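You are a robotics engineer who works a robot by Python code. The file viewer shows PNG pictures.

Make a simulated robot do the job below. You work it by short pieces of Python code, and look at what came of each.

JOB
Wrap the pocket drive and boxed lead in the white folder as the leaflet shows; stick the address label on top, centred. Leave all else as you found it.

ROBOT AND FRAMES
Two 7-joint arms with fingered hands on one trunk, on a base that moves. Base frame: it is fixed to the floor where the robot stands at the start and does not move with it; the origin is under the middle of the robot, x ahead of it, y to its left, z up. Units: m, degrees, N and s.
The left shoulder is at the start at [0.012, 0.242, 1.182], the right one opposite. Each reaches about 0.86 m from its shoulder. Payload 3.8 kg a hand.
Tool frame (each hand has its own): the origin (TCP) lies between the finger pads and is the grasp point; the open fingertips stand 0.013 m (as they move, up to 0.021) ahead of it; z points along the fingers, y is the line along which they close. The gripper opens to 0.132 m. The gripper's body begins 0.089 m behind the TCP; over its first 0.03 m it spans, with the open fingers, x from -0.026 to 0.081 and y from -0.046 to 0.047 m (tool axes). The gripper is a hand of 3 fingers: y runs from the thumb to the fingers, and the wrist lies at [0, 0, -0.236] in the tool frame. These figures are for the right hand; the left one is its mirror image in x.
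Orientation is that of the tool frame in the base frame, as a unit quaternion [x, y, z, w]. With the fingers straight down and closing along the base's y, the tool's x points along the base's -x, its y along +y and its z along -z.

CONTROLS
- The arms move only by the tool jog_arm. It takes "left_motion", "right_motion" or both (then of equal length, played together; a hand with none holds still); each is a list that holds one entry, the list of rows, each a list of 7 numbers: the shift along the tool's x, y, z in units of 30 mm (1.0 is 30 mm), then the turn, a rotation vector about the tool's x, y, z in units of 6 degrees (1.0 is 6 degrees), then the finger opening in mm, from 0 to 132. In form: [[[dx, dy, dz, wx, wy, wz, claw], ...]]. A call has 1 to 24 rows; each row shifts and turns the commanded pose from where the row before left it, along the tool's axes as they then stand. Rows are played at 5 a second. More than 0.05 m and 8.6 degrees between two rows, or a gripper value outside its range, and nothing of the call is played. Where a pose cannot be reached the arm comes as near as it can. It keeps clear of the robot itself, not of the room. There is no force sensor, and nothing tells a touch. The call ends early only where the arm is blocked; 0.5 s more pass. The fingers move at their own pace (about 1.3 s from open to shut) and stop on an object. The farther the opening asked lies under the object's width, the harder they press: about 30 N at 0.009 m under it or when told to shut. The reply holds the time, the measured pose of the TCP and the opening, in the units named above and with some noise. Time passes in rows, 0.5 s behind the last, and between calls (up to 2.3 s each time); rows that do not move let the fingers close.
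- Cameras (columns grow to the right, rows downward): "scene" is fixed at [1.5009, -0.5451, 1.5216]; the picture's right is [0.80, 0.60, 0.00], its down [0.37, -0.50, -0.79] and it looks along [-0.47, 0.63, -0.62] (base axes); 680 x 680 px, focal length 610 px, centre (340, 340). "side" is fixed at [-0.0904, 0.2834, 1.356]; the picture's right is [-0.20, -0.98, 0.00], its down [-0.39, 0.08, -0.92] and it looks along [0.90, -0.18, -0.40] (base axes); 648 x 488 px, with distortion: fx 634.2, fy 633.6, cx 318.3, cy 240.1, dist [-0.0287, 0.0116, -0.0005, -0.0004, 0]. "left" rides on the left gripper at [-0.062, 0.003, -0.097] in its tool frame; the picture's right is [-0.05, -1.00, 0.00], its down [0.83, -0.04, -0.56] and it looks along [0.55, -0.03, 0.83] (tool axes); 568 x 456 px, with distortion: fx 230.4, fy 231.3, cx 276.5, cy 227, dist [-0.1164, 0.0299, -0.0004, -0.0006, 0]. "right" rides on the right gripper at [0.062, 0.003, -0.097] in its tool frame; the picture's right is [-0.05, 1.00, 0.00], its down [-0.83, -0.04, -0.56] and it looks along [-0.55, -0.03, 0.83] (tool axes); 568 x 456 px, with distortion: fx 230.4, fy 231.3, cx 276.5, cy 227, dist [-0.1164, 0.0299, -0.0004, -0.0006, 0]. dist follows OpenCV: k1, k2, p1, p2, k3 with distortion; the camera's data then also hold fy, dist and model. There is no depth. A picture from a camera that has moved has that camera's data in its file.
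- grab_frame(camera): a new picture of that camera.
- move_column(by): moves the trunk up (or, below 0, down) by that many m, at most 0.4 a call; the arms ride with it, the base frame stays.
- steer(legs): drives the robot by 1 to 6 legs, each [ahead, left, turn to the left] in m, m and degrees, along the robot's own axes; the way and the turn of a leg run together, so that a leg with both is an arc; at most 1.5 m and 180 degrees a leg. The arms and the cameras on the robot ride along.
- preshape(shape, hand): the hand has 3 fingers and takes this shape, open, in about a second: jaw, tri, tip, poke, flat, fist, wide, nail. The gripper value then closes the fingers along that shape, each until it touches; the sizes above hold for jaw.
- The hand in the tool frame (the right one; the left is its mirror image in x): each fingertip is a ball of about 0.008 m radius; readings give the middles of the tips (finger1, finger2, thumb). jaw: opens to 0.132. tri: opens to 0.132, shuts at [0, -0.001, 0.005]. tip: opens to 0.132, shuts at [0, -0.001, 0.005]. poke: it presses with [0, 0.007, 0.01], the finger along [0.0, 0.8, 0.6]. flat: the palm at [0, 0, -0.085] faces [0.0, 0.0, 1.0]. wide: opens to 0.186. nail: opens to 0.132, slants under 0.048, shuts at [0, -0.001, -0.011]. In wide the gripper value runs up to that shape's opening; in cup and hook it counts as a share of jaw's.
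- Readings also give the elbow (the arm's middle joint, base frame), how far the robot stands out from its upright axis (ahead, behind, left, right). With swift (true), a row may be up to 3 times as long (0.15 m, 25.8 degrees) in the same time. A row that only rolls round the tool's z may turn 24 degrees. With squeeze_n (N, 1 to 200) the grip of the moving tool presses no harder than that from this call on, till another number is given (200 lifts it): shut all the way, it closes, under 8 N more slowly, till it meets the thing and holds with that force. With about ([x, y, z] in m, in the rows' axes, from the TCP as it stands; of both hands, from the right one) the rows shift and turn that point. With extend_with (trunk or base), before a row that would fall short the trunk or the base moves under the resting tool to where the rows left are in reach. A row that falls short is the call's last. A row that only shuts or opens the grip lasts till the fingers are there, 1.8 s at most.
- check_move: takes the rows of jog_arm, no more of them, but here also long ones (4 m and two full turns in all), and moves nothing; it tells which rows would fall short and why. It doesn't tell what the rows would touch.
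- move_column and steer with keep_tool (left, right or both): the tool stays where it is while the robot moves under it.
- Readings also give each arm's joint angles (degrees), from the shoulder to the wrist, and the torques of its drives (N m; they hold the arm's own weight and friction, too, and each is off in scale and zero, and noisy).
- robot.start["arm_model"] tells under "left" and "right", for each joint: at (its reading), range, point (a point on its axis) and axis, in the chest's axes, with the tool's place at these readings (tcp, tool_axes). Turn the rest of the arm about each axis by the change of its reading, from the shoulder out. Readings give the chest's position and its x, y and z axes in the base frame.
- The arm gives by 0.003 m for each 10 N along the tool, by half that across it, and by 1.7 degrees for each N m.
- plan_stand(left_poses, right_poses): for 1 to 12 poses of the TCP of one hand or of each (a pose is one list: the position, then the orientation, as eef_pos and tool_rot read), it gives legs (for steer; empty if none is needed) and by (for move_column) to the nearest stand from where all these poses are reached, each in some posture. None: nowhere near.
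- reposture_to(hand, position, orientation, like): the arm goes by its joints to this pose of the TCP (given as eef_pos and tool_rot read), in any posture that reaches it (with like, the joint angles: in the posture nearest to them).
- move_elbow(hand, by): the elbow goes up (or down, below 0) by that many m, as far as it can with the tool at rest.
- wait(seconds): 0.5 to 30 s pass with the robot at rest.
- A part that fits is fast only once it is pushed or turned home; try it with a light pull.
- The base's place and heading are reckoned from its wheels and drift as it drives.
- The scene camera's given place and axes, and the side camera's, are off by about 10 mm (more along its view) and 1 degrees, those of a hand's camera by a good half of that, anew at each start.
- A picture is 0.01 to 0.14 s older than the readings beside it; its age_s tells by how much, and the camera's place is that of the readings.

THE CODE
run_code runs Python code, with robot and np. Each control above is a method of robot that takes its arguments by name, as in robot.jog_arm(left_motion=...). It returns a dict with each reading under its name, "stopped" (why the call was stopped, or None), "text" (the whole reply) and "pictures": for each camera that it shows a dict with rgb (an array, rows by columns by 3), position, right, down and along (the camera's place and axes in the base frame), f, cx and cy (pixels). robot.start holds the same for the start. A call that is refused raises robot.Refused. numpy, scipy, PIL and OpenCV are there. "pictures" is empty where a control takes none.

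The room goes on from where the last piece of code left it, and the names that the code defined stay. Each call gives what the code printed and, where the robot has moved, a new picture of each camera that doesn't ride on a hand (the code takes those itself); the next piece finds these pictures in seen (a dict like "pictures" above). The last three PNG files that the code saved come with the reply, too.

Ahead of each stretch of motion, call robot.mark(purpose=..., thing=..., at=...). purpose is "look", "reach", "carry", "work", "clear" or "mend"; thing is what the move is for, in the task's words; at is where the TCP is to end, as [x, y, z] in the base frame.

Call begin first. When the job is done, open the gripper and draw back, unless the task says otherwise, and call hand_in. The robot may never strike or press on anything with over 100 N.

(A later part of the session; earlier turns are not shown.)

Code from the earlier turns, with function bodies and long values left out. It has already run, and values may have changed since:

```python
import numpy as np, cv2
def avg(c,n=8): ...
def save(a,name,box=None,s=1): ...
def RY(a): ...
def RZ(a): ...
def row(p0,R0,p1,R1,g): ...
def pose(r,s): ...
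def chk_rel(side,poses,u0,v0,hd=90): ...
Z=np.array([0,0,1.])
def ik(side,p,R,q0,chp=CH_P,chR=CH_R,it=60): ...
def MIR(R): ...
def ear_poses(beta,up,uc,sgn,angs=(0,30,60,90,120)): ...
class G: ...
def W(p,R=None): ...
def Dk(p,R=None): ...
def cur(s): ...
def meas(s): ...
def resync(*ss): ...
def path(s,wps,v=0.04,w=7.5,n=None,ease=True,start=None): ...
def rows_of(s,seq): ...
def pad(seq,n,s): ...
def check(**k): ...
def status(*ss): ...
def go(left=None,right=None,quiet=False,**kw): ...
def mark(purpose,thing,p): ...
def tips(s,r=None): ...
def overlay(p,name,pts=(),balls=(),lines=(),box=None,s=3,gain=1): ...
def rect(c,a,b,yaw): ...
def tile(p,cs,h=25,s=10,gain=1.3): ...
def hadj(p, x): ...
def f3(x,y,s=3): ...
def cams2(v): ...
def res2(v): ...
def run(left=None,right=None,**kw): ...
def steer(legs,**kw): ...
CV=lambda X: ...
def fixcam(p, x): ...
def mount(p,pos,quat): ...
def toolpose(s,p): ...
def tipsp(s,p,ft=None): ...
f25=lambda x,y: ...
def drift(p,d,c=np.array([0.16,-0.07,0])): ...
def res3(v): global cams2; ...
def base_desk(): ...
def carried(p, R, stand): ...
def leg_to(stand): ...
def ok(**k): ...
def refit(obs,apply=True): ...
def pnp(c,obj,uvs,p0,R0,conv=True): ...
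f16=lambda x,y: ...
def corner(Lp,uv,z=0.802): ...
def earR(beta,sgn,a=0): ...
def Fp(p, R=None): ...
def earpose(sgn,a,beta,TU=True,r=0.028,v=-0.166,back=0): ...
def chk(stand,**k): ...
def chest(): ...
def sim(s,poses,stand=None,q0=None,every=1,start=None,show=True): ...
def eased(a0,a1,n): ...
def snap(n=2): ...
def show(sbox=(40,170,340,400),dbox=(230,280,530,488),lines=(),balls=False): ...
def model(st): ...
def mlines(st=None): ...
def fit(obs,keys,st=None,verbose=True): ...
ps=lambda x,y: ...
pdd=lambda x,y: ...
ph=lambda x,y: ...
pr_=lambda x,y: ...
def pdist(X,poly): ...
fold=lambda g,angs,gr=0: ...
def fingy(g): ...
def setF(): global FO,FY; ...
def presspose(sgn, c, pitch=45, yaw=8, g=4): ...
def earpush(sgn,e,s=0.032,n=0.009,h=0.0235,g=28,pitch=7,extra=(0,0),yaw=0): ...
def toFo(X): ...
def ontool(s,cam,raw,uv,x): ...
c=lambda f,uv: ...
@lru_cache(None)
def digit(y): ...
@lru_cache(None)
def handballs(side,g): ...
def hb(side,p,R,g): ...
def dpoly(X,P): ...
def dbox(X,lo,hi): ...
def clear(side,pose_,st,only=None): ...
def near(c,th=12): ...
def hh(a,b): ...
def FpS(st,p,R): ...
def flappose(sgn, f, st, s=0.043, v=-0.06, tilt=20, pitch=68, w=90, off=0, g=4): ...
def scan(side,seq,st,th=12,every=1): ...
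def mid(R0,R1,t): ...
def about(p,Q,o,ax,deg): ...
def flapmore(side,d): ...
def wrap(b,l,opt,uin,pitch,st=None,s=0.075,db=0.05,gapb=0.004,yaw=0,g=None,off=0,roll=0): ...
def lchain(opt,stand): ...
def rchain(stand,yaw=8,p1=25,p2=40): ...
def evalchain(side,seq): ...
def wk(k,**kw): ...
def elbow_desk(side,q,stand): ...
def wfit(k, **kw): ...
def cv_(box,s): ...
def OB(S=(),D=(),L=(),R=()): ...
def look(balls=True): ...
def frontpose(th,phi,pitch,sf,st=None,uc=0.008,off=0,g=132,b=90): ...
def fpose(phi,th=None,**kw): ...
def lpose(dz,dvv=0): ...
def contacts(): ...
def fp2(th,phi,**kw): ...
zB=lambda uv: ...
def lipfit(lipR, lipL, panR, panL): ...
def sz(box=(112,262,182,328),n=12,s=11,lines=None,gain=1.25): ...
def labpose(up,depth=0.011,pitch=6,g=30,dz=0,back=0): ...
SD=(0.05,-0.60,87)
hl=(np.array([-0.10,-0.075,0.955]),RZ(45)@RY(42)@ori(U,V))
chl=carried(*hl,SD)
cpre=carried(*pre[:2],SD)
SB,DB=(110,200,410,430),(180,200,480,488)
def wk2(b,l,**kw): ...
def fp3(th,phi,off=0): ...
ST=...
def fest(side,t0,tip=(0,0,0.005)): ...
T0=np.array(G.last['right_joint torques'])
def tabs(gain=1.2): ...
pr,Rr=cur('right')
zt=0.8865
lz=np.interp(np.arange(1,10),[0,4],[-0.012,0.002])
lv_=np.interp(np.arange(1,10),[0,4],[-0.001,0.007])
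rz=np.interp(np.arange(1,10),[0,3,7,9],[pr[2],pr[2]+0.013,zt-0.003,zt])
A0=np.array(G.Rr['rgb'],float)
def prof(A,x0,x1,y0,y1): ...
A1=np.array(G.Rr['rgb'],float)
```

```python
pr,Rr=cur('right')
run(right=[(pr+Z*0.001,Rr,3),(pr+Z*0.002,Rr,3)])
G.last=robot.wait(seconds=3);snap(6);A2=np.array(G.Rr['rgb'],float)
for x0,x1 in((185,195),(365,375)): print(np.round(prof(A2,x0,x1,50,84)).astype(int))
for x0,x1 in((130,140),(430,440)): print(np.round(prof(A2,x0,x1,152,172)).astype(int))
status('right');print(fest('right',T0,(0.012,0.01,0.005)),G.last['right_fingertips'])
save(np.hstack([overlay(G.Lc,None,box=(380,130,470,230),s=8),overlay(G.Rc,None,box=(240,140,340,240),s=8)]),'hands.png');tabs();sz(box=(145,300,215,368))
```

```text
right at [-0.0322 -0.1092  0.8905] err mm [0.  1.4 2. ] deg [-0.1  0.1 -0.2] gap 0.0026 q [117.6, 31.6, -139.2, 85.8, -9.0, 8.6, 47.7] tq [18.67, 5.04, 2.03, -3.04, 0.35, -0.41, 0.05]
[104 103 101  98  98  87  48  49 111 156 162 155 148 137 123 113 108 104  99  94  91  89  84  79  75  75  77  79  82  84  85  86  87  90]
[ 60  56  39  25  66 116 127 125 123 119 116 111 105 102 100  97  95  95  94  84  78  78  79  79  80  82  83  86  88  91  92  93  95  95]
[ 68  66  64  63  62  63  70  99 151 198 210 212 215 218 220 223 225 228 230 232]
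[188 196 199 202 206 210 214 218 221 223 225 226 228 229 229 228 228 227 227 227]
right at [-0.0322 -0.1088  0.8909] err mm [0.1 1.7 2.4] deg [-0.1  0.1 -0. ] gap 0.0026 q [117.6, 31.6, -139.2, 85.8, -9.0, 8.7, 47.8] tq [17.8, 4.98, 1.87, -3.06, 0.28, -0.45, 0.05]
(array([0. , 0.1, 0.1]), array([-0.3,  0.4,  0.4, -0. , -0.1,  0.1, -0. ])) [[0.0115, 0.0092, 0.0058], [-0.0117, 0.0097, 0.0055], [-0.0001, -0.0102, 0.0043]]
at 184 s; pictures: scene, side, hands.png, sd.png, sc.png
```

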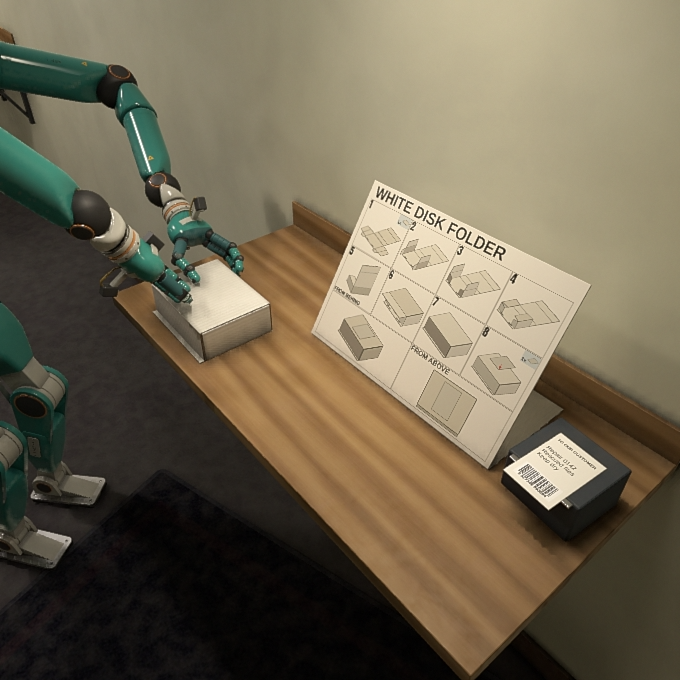

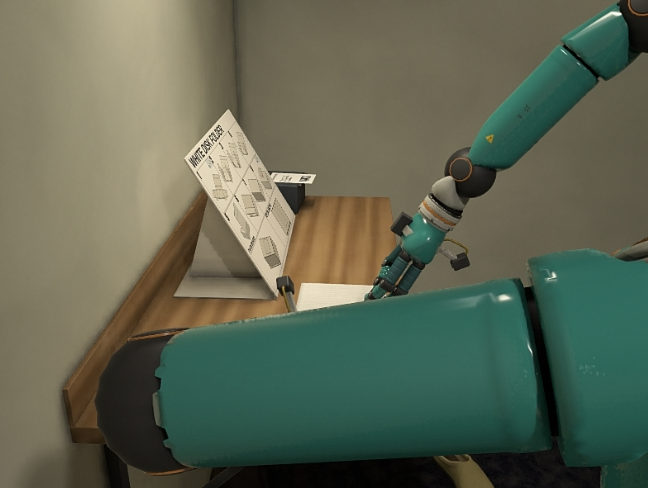

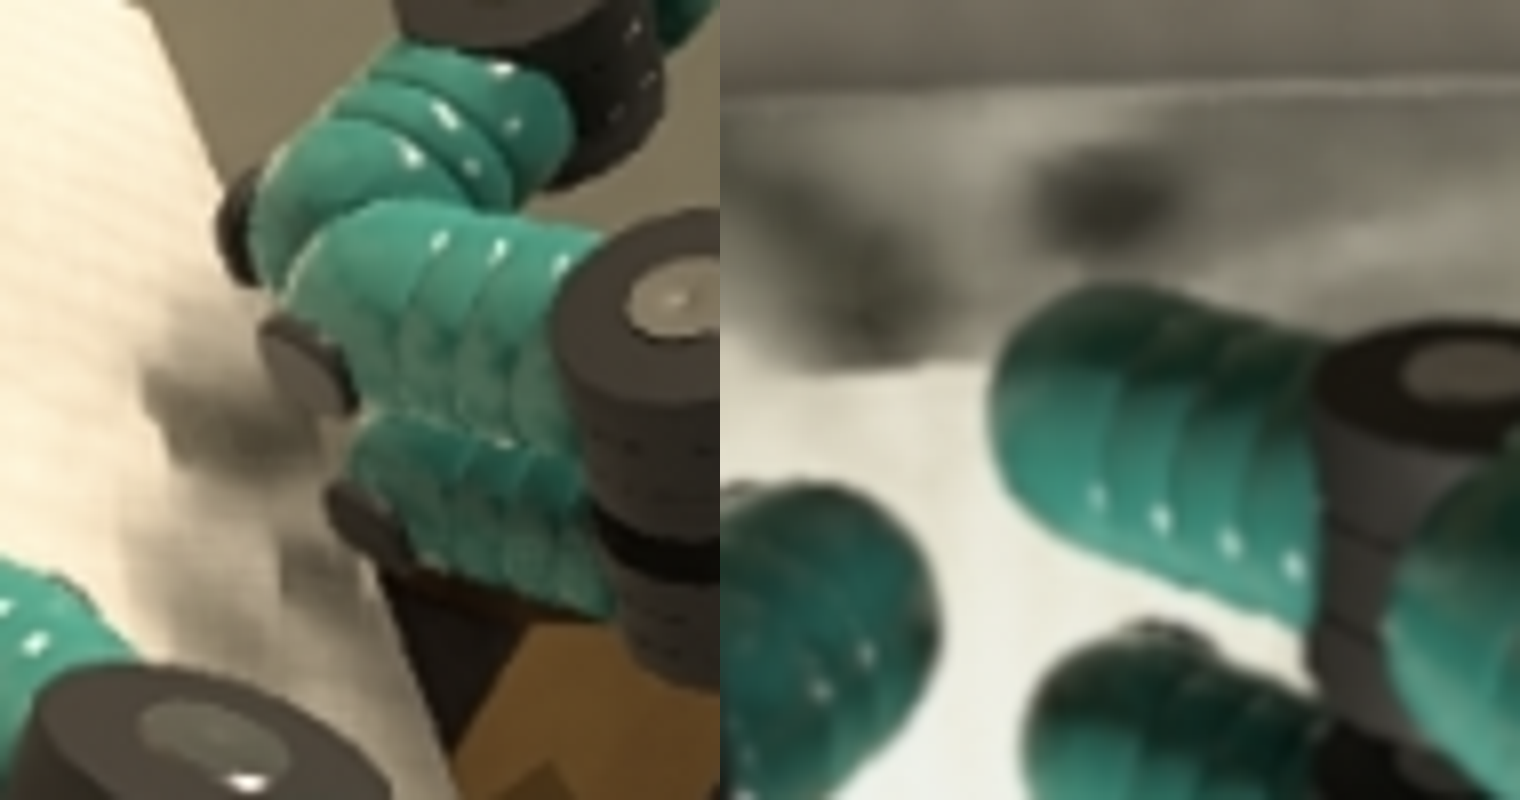

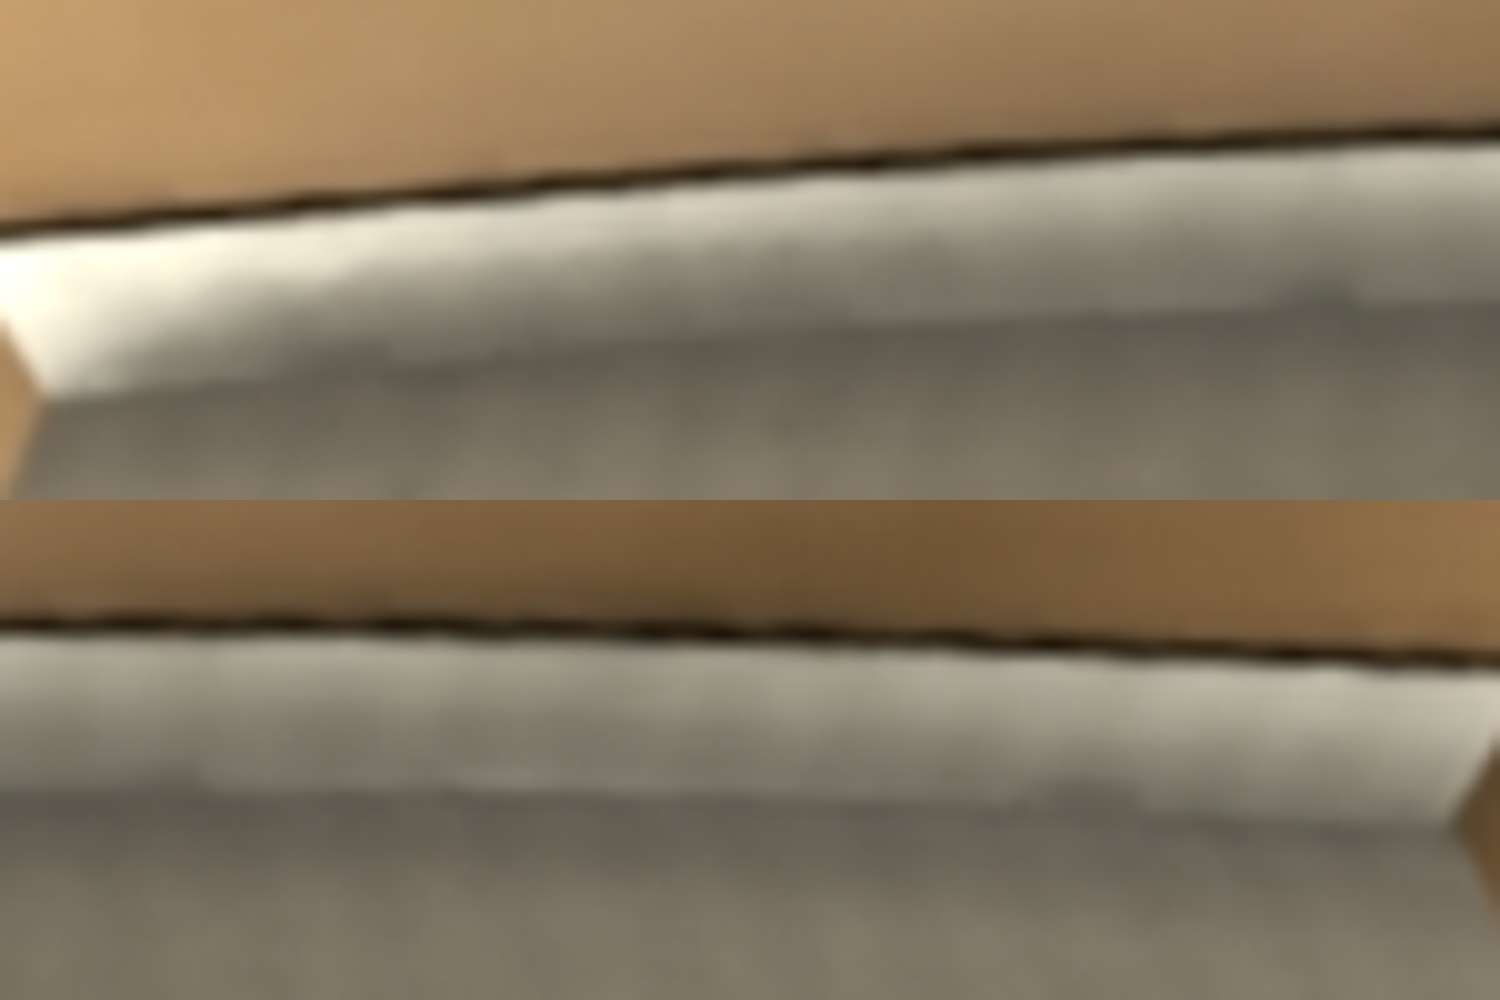

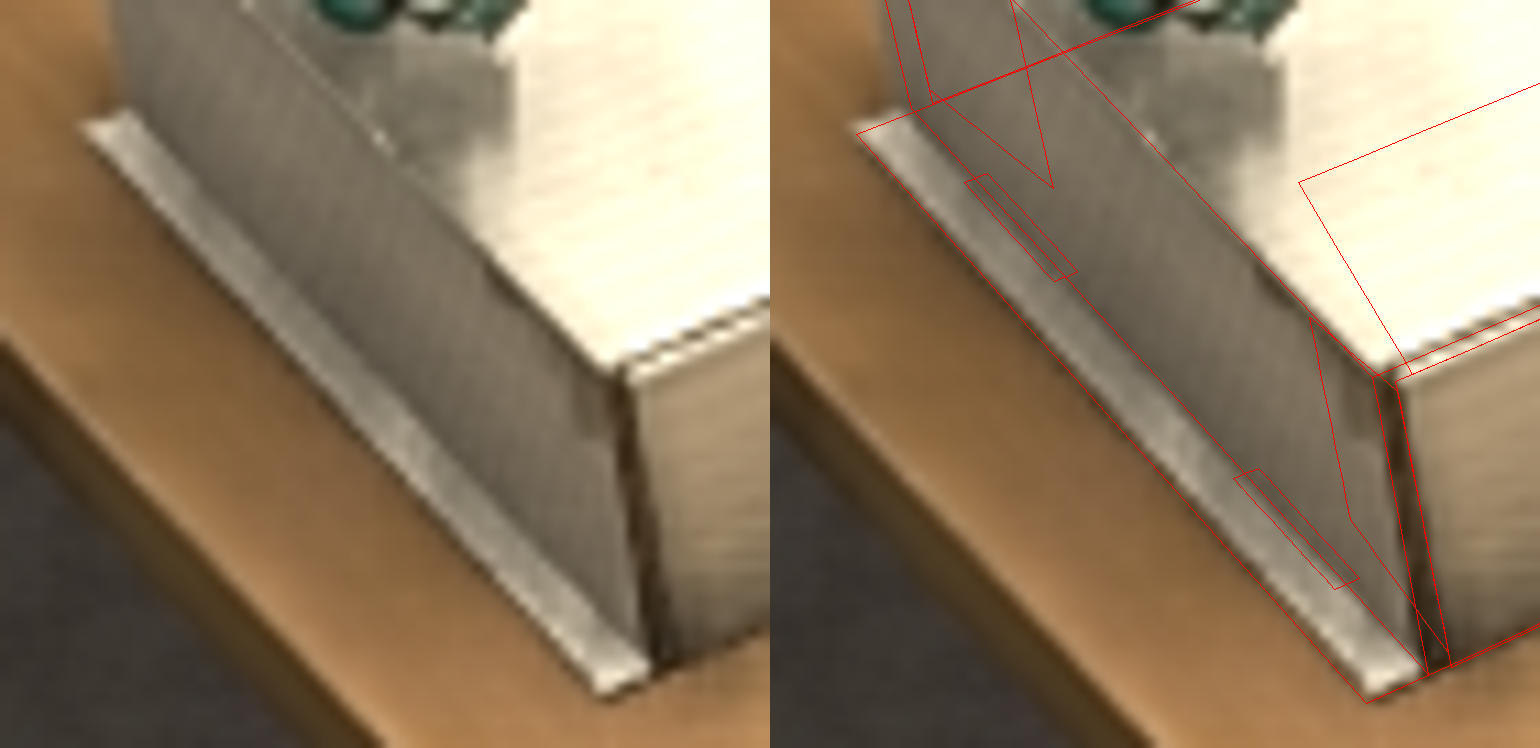

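```python
print(ST, SD, hl, chl, cpre)
print(status())
```

```text
{'u': np.float64(-0.037232186254363954), 'v': np.float64(0.011513180933659519), 'yaw': np.float64(-1.881951160879686), 'wL': 90, 'wR': 91, 'eL': np.float64(96.33409927906264), 'eR': 95, 'fL': 86, 'fR': 88, 'b': 90, 'l': 90, 'f': 90} (0.05, -0.6, 87) (array([-0.1  , -0.075,  0.955]), array([[-0.4731, -0.7071,  0.5255],
       [-0.4731,  0.7071,  0.5255],
       [-0.7431,  0.    , -0.6691]])) (array([-0.2114,  0.0136,  0.955 ]), array([[-0.669 ,  0.022 ,  0.743 ],
       [ 0.0147,  0.9998, -0.0164],
       [-0.7431,  0.    , -0.6691]])) (array([ 0.2837, -0.4957,  0.8987]), array([[ 0.6236, -0.0817,  0.7775],
       [-0.7818, -0.0652,  0.6202],
       [ 0.    , -0.9945, -0.1045]]))
left at [-0.0874 -0.0138  0.8669] err mm [-1.3 -3.  -1.1] deg [ 0.   0.2 -0.1] gap 0.0774 q [63.8, 52.4, -82.3, 91.5, -30.9, -11.5, -146.1] tq [14.22, 4.86, 7.56, 1.31, -0.13, -0.51, -0.07]
right at [-0.0322 -0.1088  0.8909] err mm [0.1 1.7 2.4] deg [-0.1  0.1 -0. ] gap 0.0026 q [117.6, 31.6, -139.2, 85.8, -9.0, 8.7, 47.8] tq [17.8, 4.98, 1.87, -3.06, 0.28, -0.45, 0.05]
None
at 184 s; pictures: none, as the robot has not moved
```

```python
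look()
```

```text
at 184 s; pictures: hands.png, sc.png, sd.png
```

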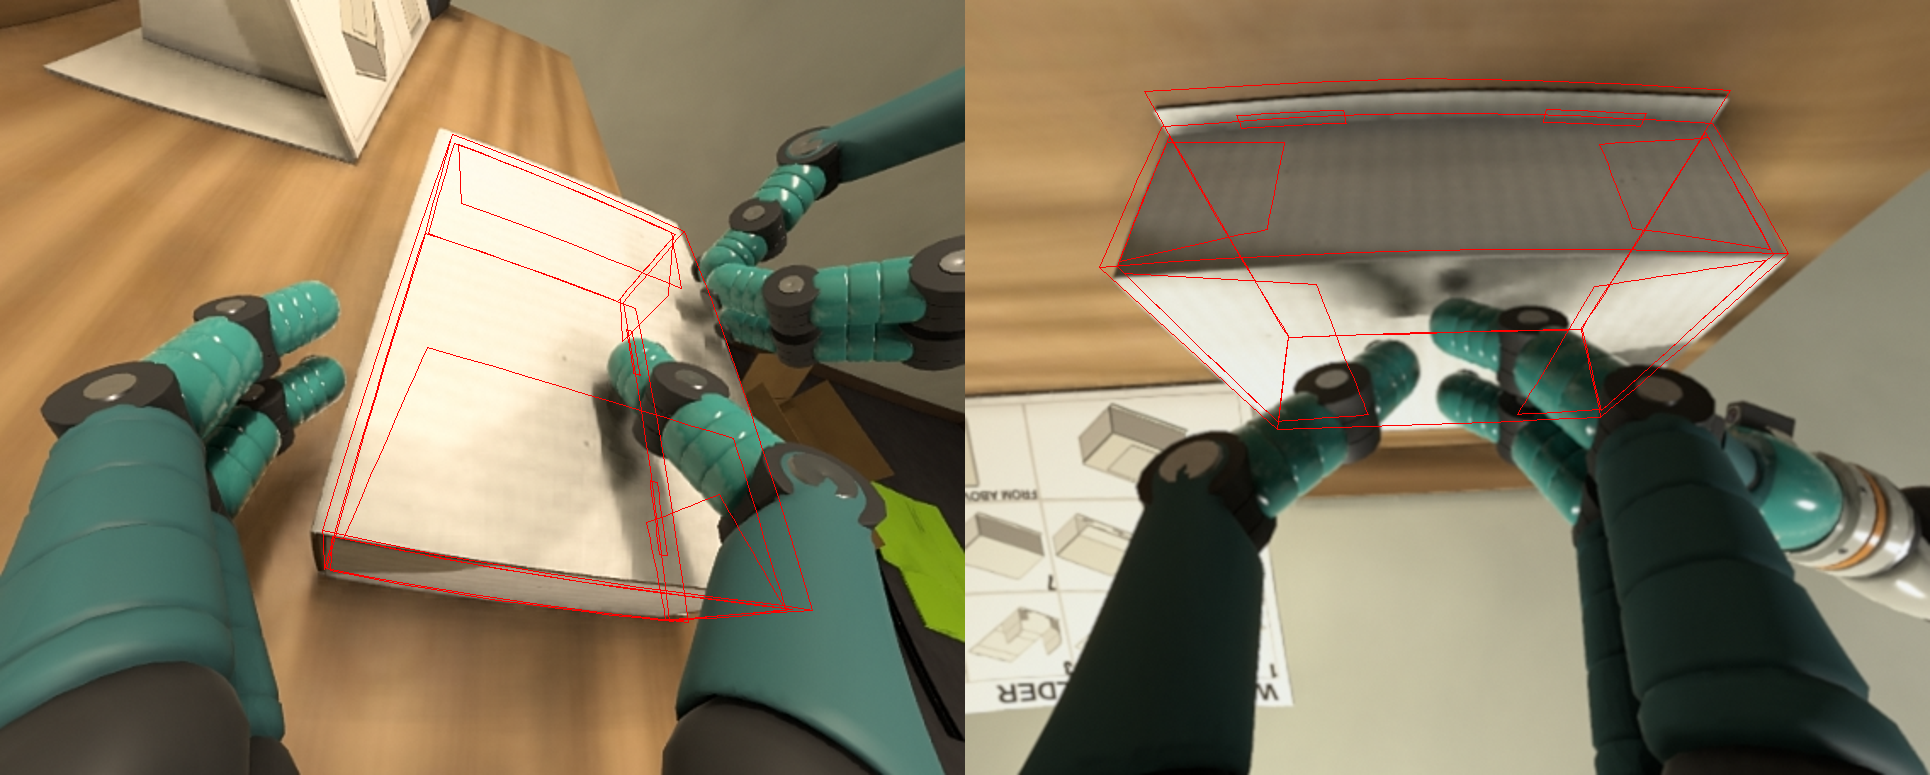

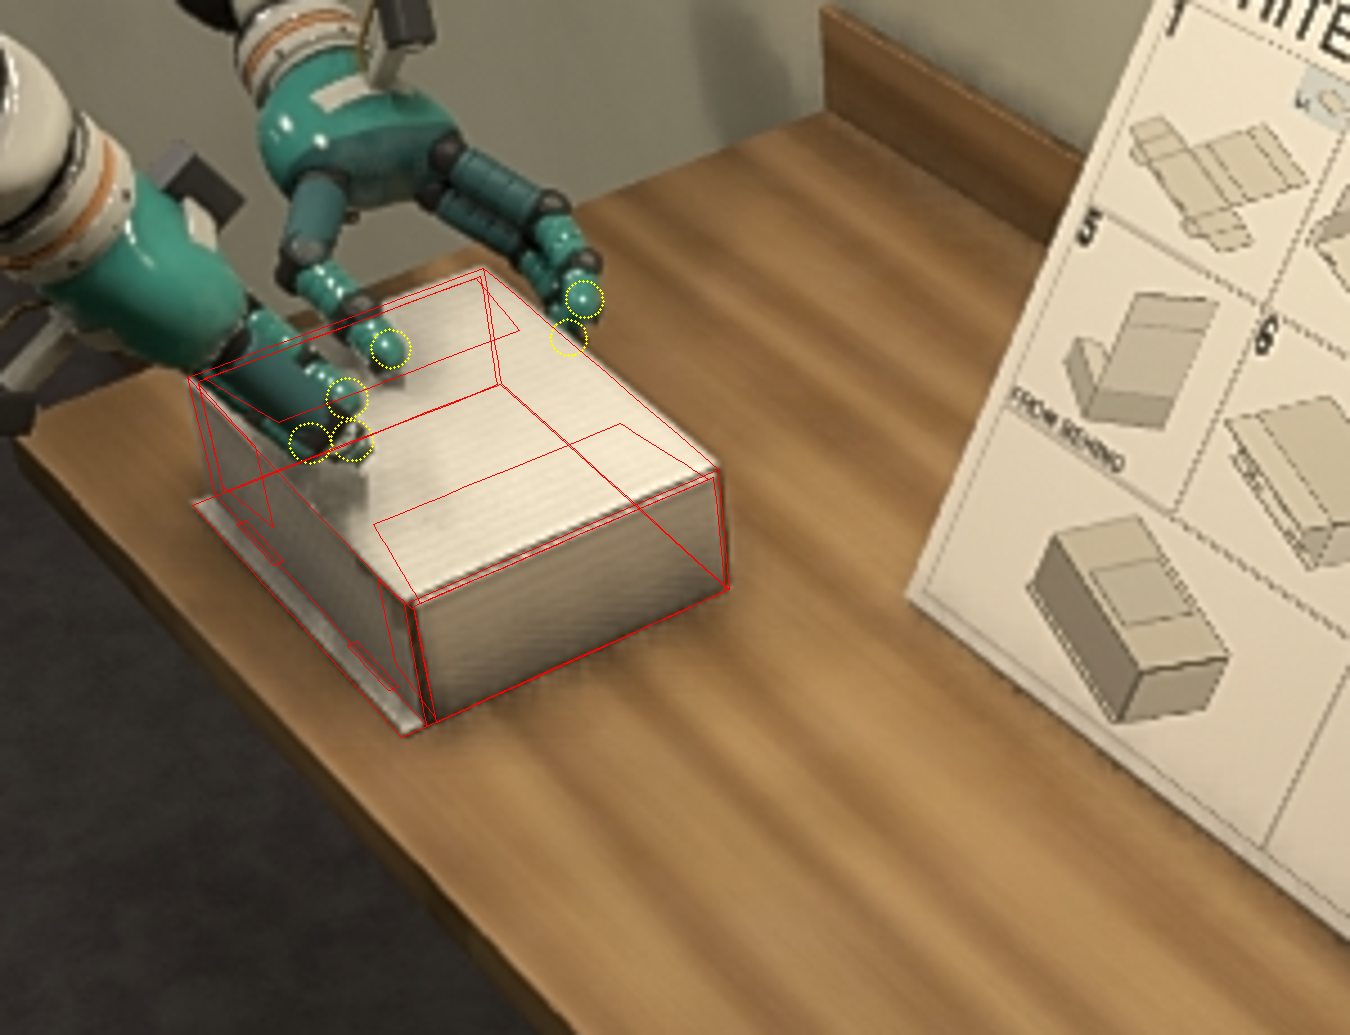

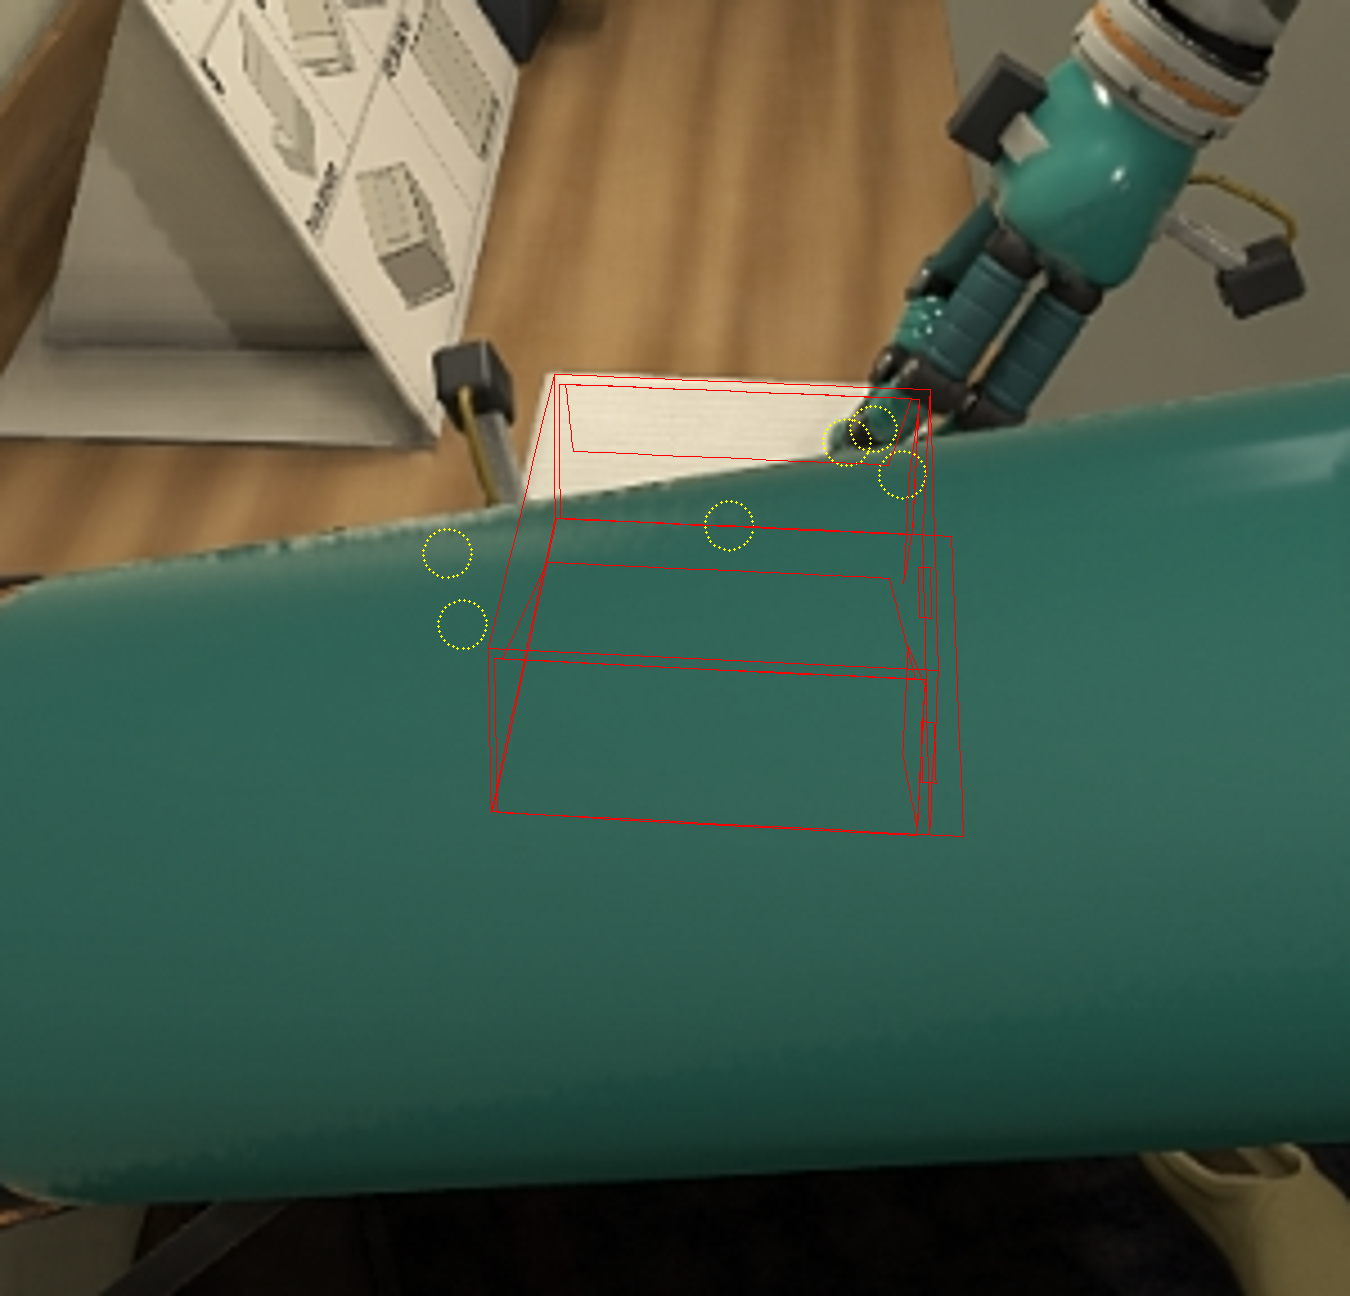

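```python
S=avg('scene',10)
save(S['rgb'],'full.png',s=2)
save(S['rgb'],'leaf.png',box=(300,170,560,460),s=6)
save(S['rgb'],'disp.png',box=(500,380,680,600),s=7)
print(cur('left'),cur('right'),base_desk())
print(cpre)
```

```text
(array([-0.0862, -0.0108,  0.868 ]), array([[-0.3744, -0.0493,  0.9259],
       [-0.2528,  0.9662, -0.0508],
       [-0.8921, -0.2531, -0.3742]])) (array([-0.0323, -0.1105,  0.8885]), array([[ 0.0313, -0.9993, -0.0196],
       [-0.8475, -0.037 ,  0.5296],
       [-0.5299,  0.    , -0.848 ]])) (np.float64(-0.48702475342767865), np.float64(-0.4577724966016474), np.float64(40.73799788846907))
(array([ 0.2837, -0.4957,  0.8987]), array([[ 0.6236, -0.0817,  0.7775],
       [-0.7818, -0.0652,  0.6202],
       [ 0.    , -0.9945, -0.1045]]))
at 184 s; pictures: full.png, leaf.png, disp.png
```

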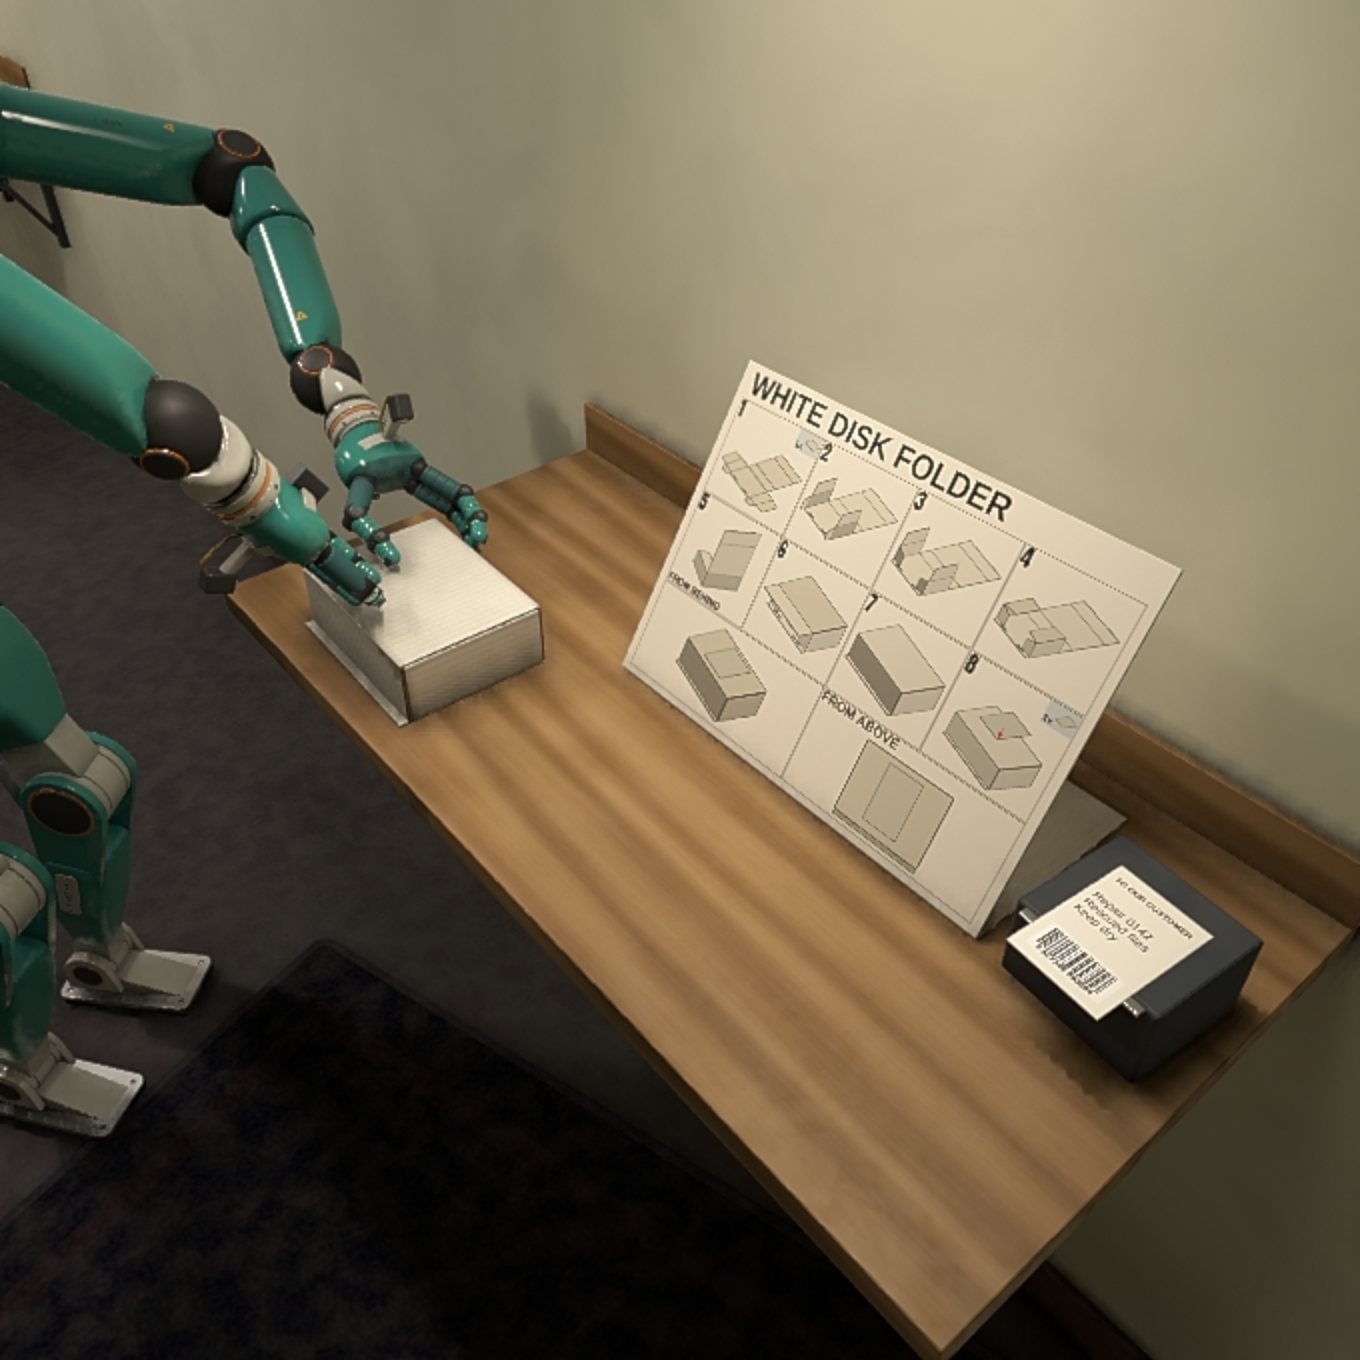

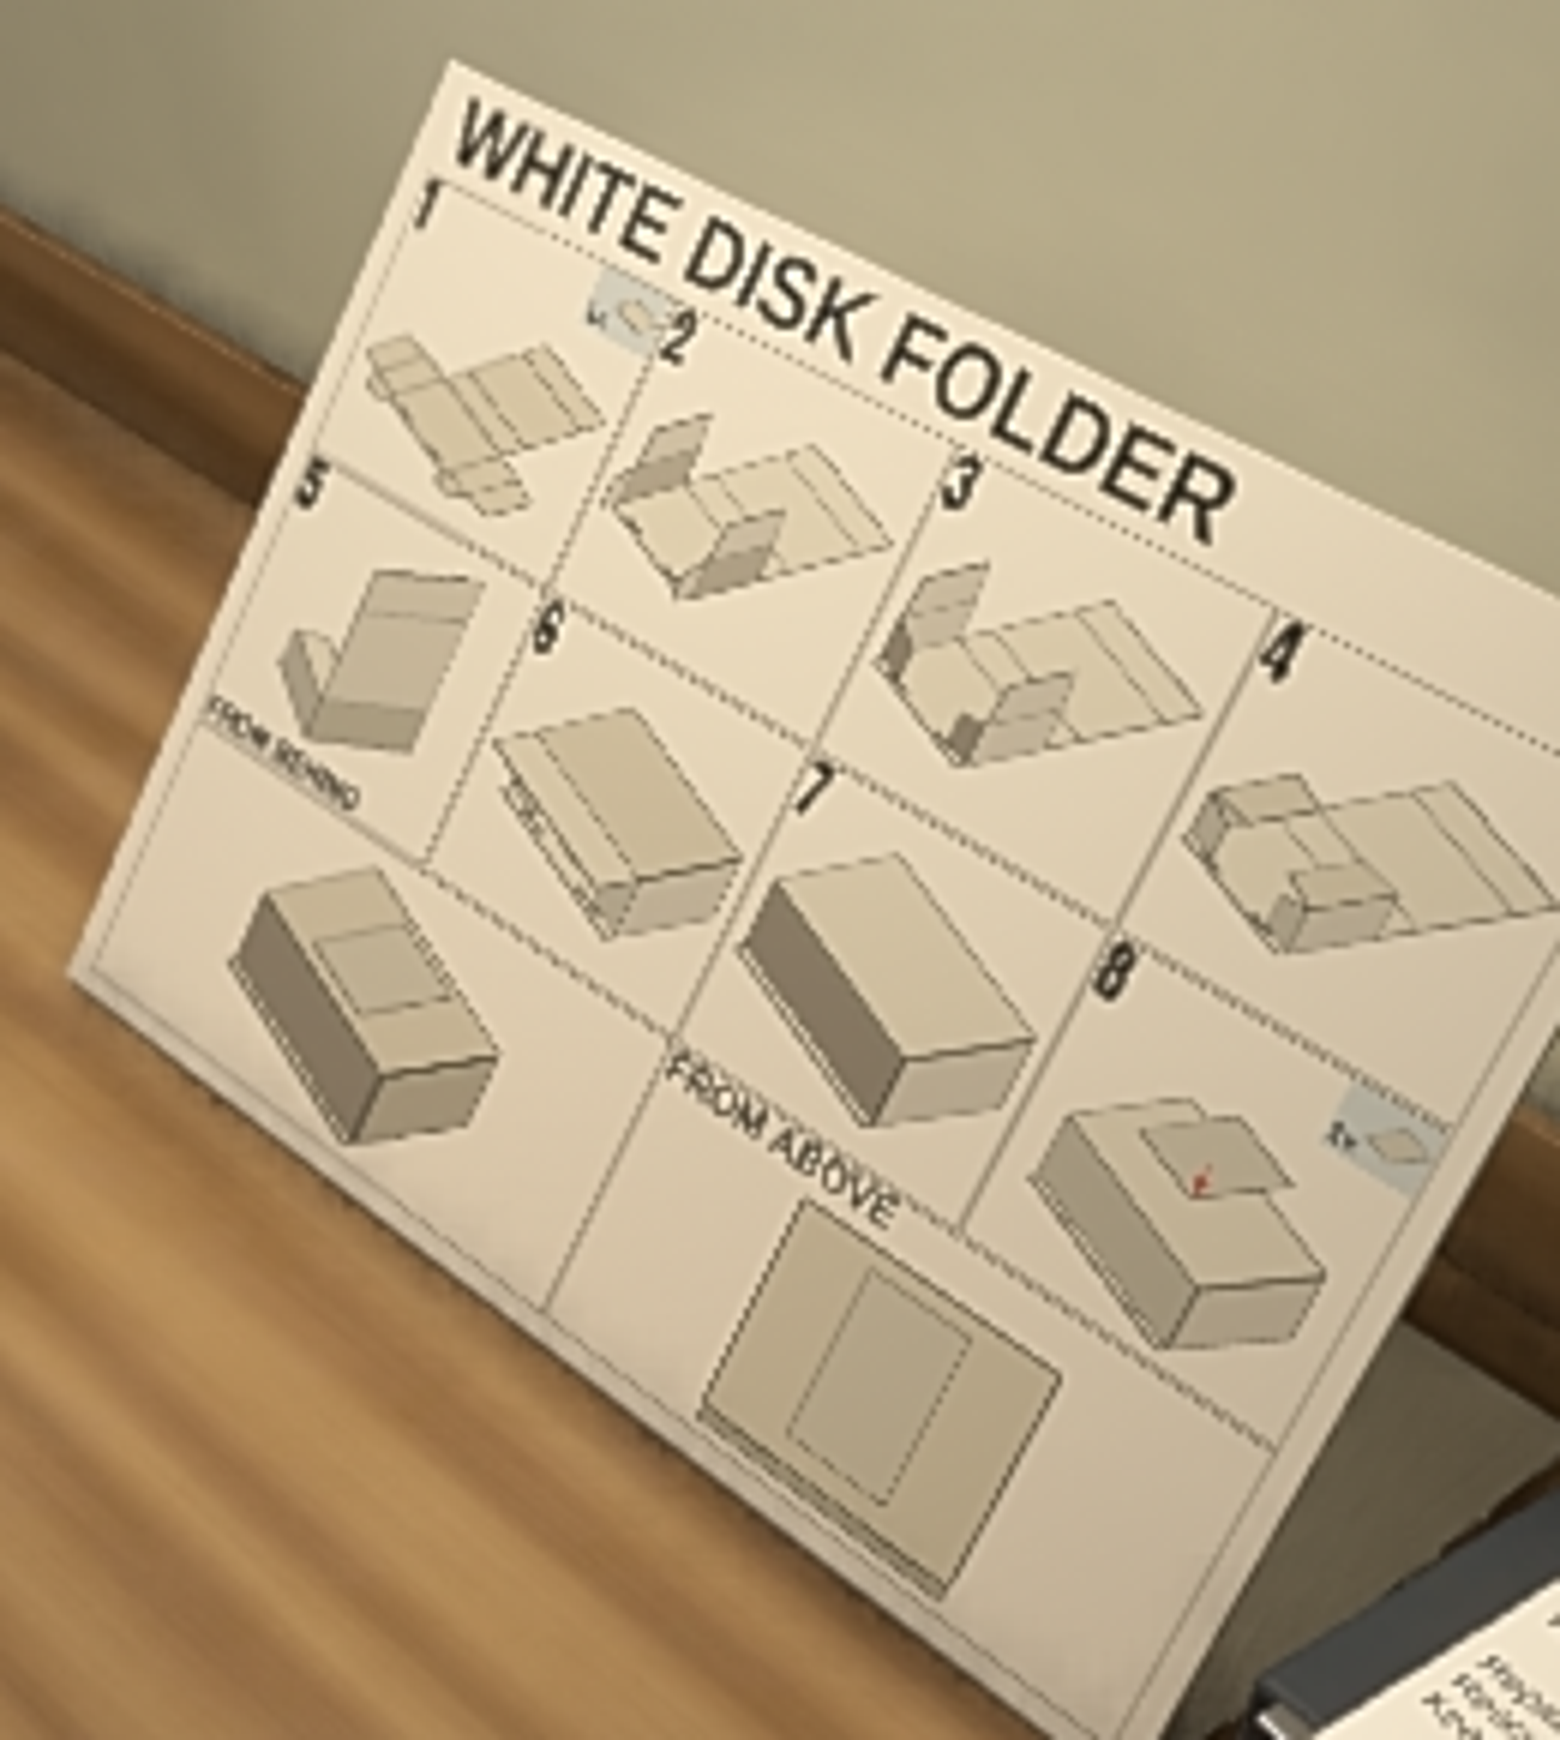

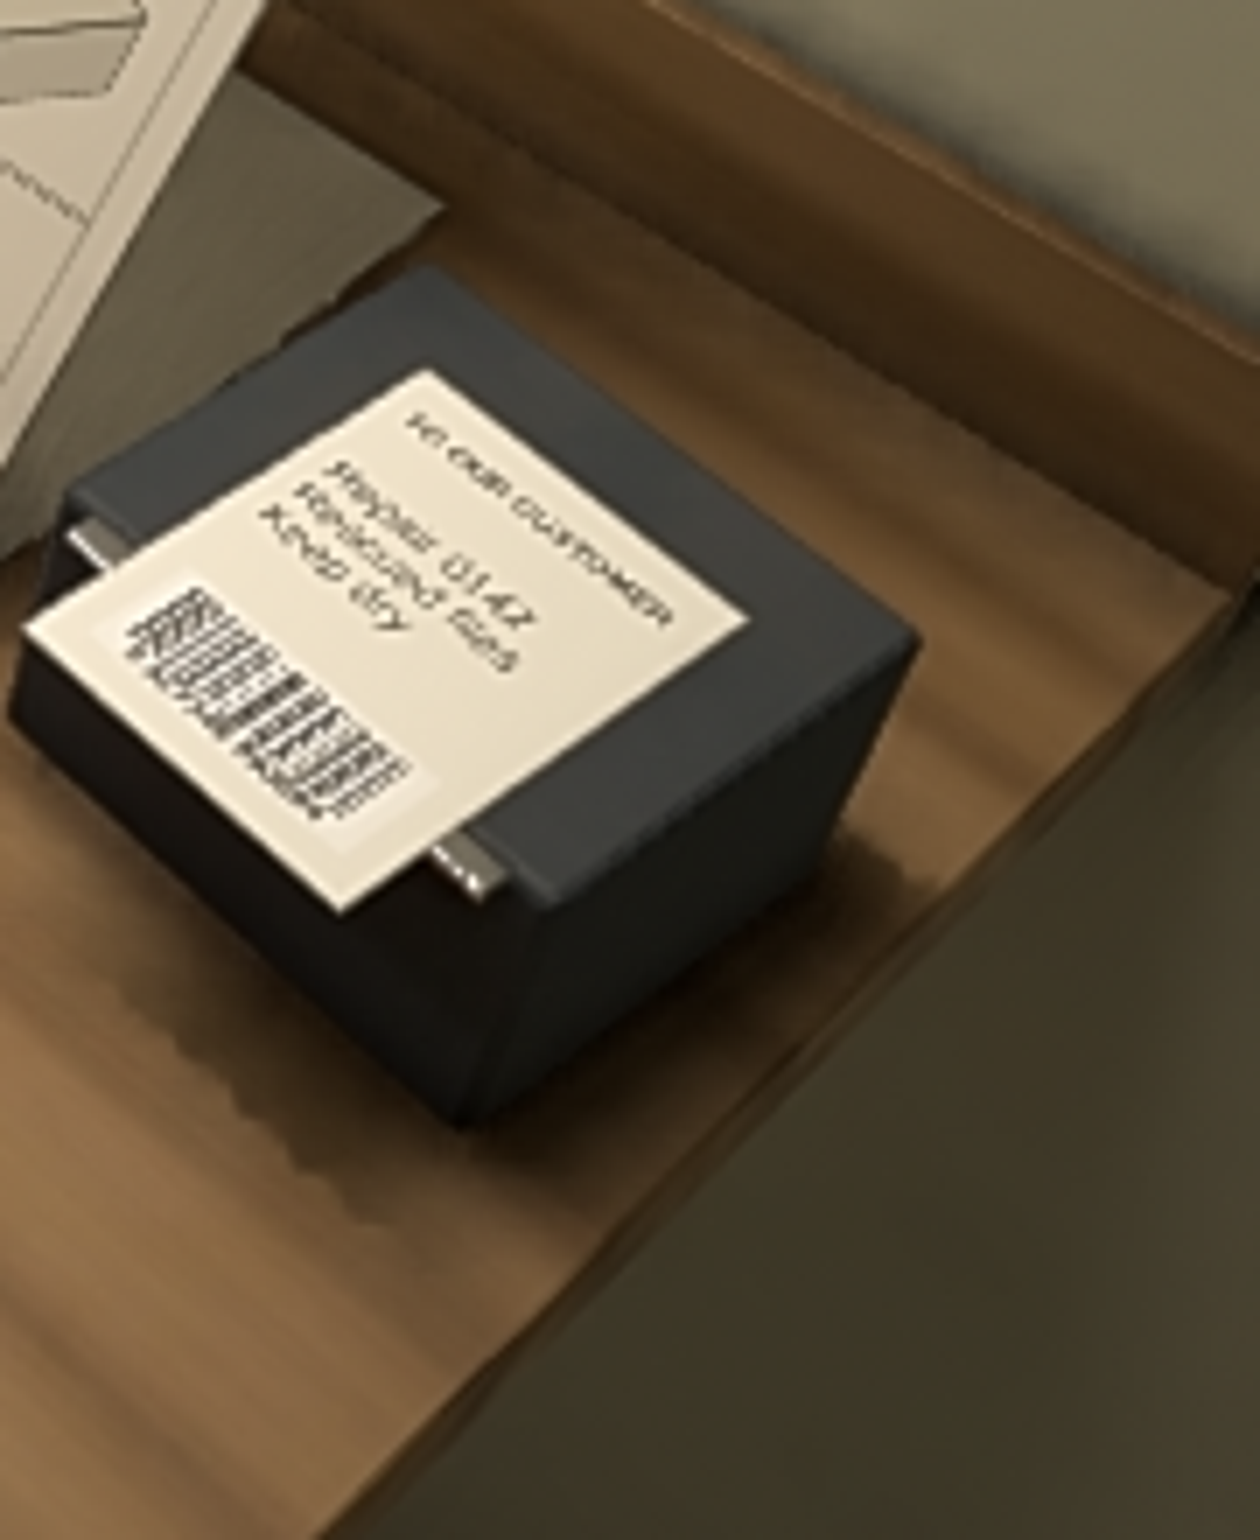

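```python
pl,Rl=cur('left');pr,Rr=cur('right')
chl=carried(*hl,SD);cpre=carried(*labpose(-1,back=0.10,dz=0.012,g=34)[:2],SD)
L=path('left',[(pl+[-0.012,0.003,0.04],Rl,77),(chl[0],chl[1],4)],n=18)
Rq=path('right',[(pr+[0.01,-0.03,0.035],Rr,3),(cpre[0],cpre[1],34)],v=0.04,w=7.5)
print(len(L),len(Rq))
N=len(Rq);L=path('left',[(pl+[-0.012,0.003,0.04],Rl,77),(chl[0],chl[1],4)],n=N)
scan('left',L,ST,th=15);scan('right',Rq,ST,th=15)
print([hh(a,b)[0] for a,b in zip(L,Rq)])
sim('left',L,every=4);sim('right',Rq,every=3)
print(ok(left=L,right=Rq))
print(leg_to(SD))
```

```text
18 16
l 0 {'fL': (11.5, 'thDtip'), 'b': (6.9, 'f-Dtip'), 'l': (11.5, 'f-Dtip')}
l 1 {'b': (7.3, 'f-Dtip'), 'l': (8.1, 'f-Dtip')}
l 2 {'b': (8.1, 'f-Dtip'), 'l': (8.1, 'f-Dtip')}
l 3 {'b': (12.4, 'f-Dtip'), 'l': (12.4, 'f-Dtip')}
[56, 72, 88, 109, 139, 178, 225, 278, 335, 390, 441, 490, 534, 573, 606, 637]
l 0 [  65   53  -83   92  -31  -12 -144] 
l 4 [  72   58  -90   98  -31  -14 -139] 
l 8 [  95   64 -112  107  -21  -14 -141] 
l 12 [ 111   68 -130  113  -18  -11 -143] 
r 0 [ 120   34 -140   89  -10    9   48] 
r 3 [ 127   38 -147  101  -13   -1   47] MISS 0.005
r 6 [ 123   52 -147  117   11  -30   -4] 
r 9 [ 106   73 -141  120  -14  -49  -21] 
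r 12 [  83   83 -128  105  -44  -52  -19] 
r 15 [  69   80 -120   86  -60  -57   -7] 
True
[0.11184219182191053, -0.5598602249886995, 46.26200211153093]
at 184 s; pictures: scene, side
```

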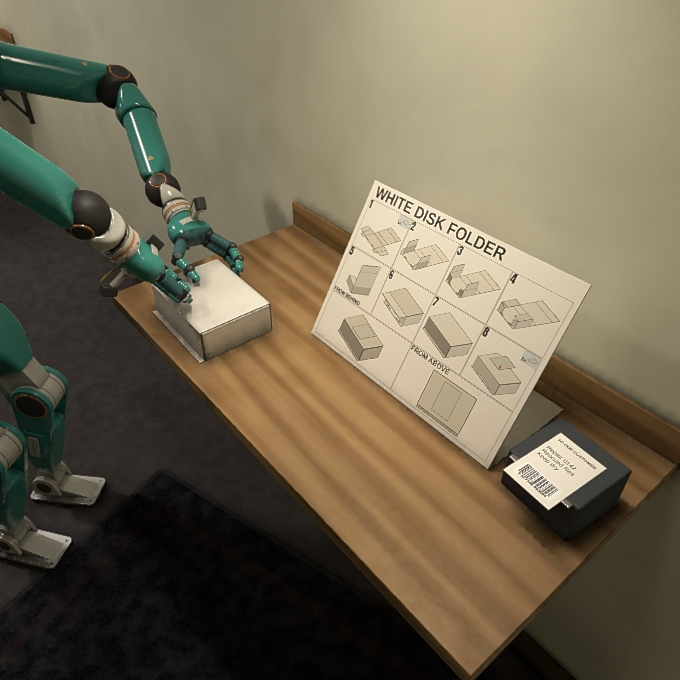

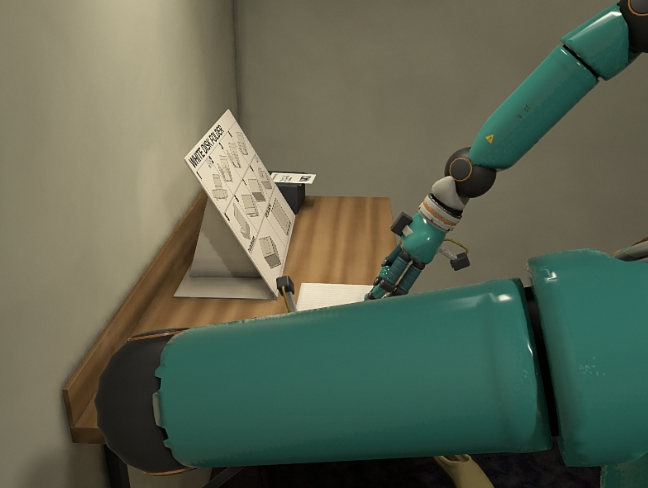

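```python
mark('clear','white folder',cpre[0])
r=run(left=L,right=Rq)
status();look(balls=False)
```

```text
left at [-0.2117  0.012   0.957 ] err mm [-0.3 -1.6  2. ] deg [-0.1 -0.2 -0.2] gap 0.0042 q [115.1, 70.5, -133.8, 116.6, -6.0, -9.7, -156.7] tq [12.16, 0.47, 5.72, -1.13, -0.01, -0.5, -0.06]
right at [ 0.284  -0.495   0.9001] err mm [0.3 0.7 1.4] deg [-0.1  0.2 -0.1] gap 0.0328 q [4.9, 50.7, -0.6, 84.8, -152.0, 0.3, 22.8] tq [6.56, 11.23, 3.87, 4.31, 0.26, -0.99, 0.02]
left at [-0.2117  0.012   0.957 ] err mm [-0.3 -1.6  2. ] deg [-0.1 -0.2 -0.2] gap 0.0042 q [115.1, 70.5, -133.8, 116.6, -6.0, -9.7, -156.7] tq [12.16, 0.47, 5.72, -1.13, -0.01, -0.5, -0.06]
right at [ 0.284  -0.495   0.9001] err mm [0.3 0.7 1.4] deg [-0.1  0.2 -0.1] gap 0.0328 q [4.9, 50.7, -0.6, 84.8, -152.0, 0.3, 22.8] tq [6.56, 11.23, 3.87, 4.31, 0.26, -0.99, 0.02]
at 191 s; pictures: scene, side, hands.png, sc.png, sd.png
```

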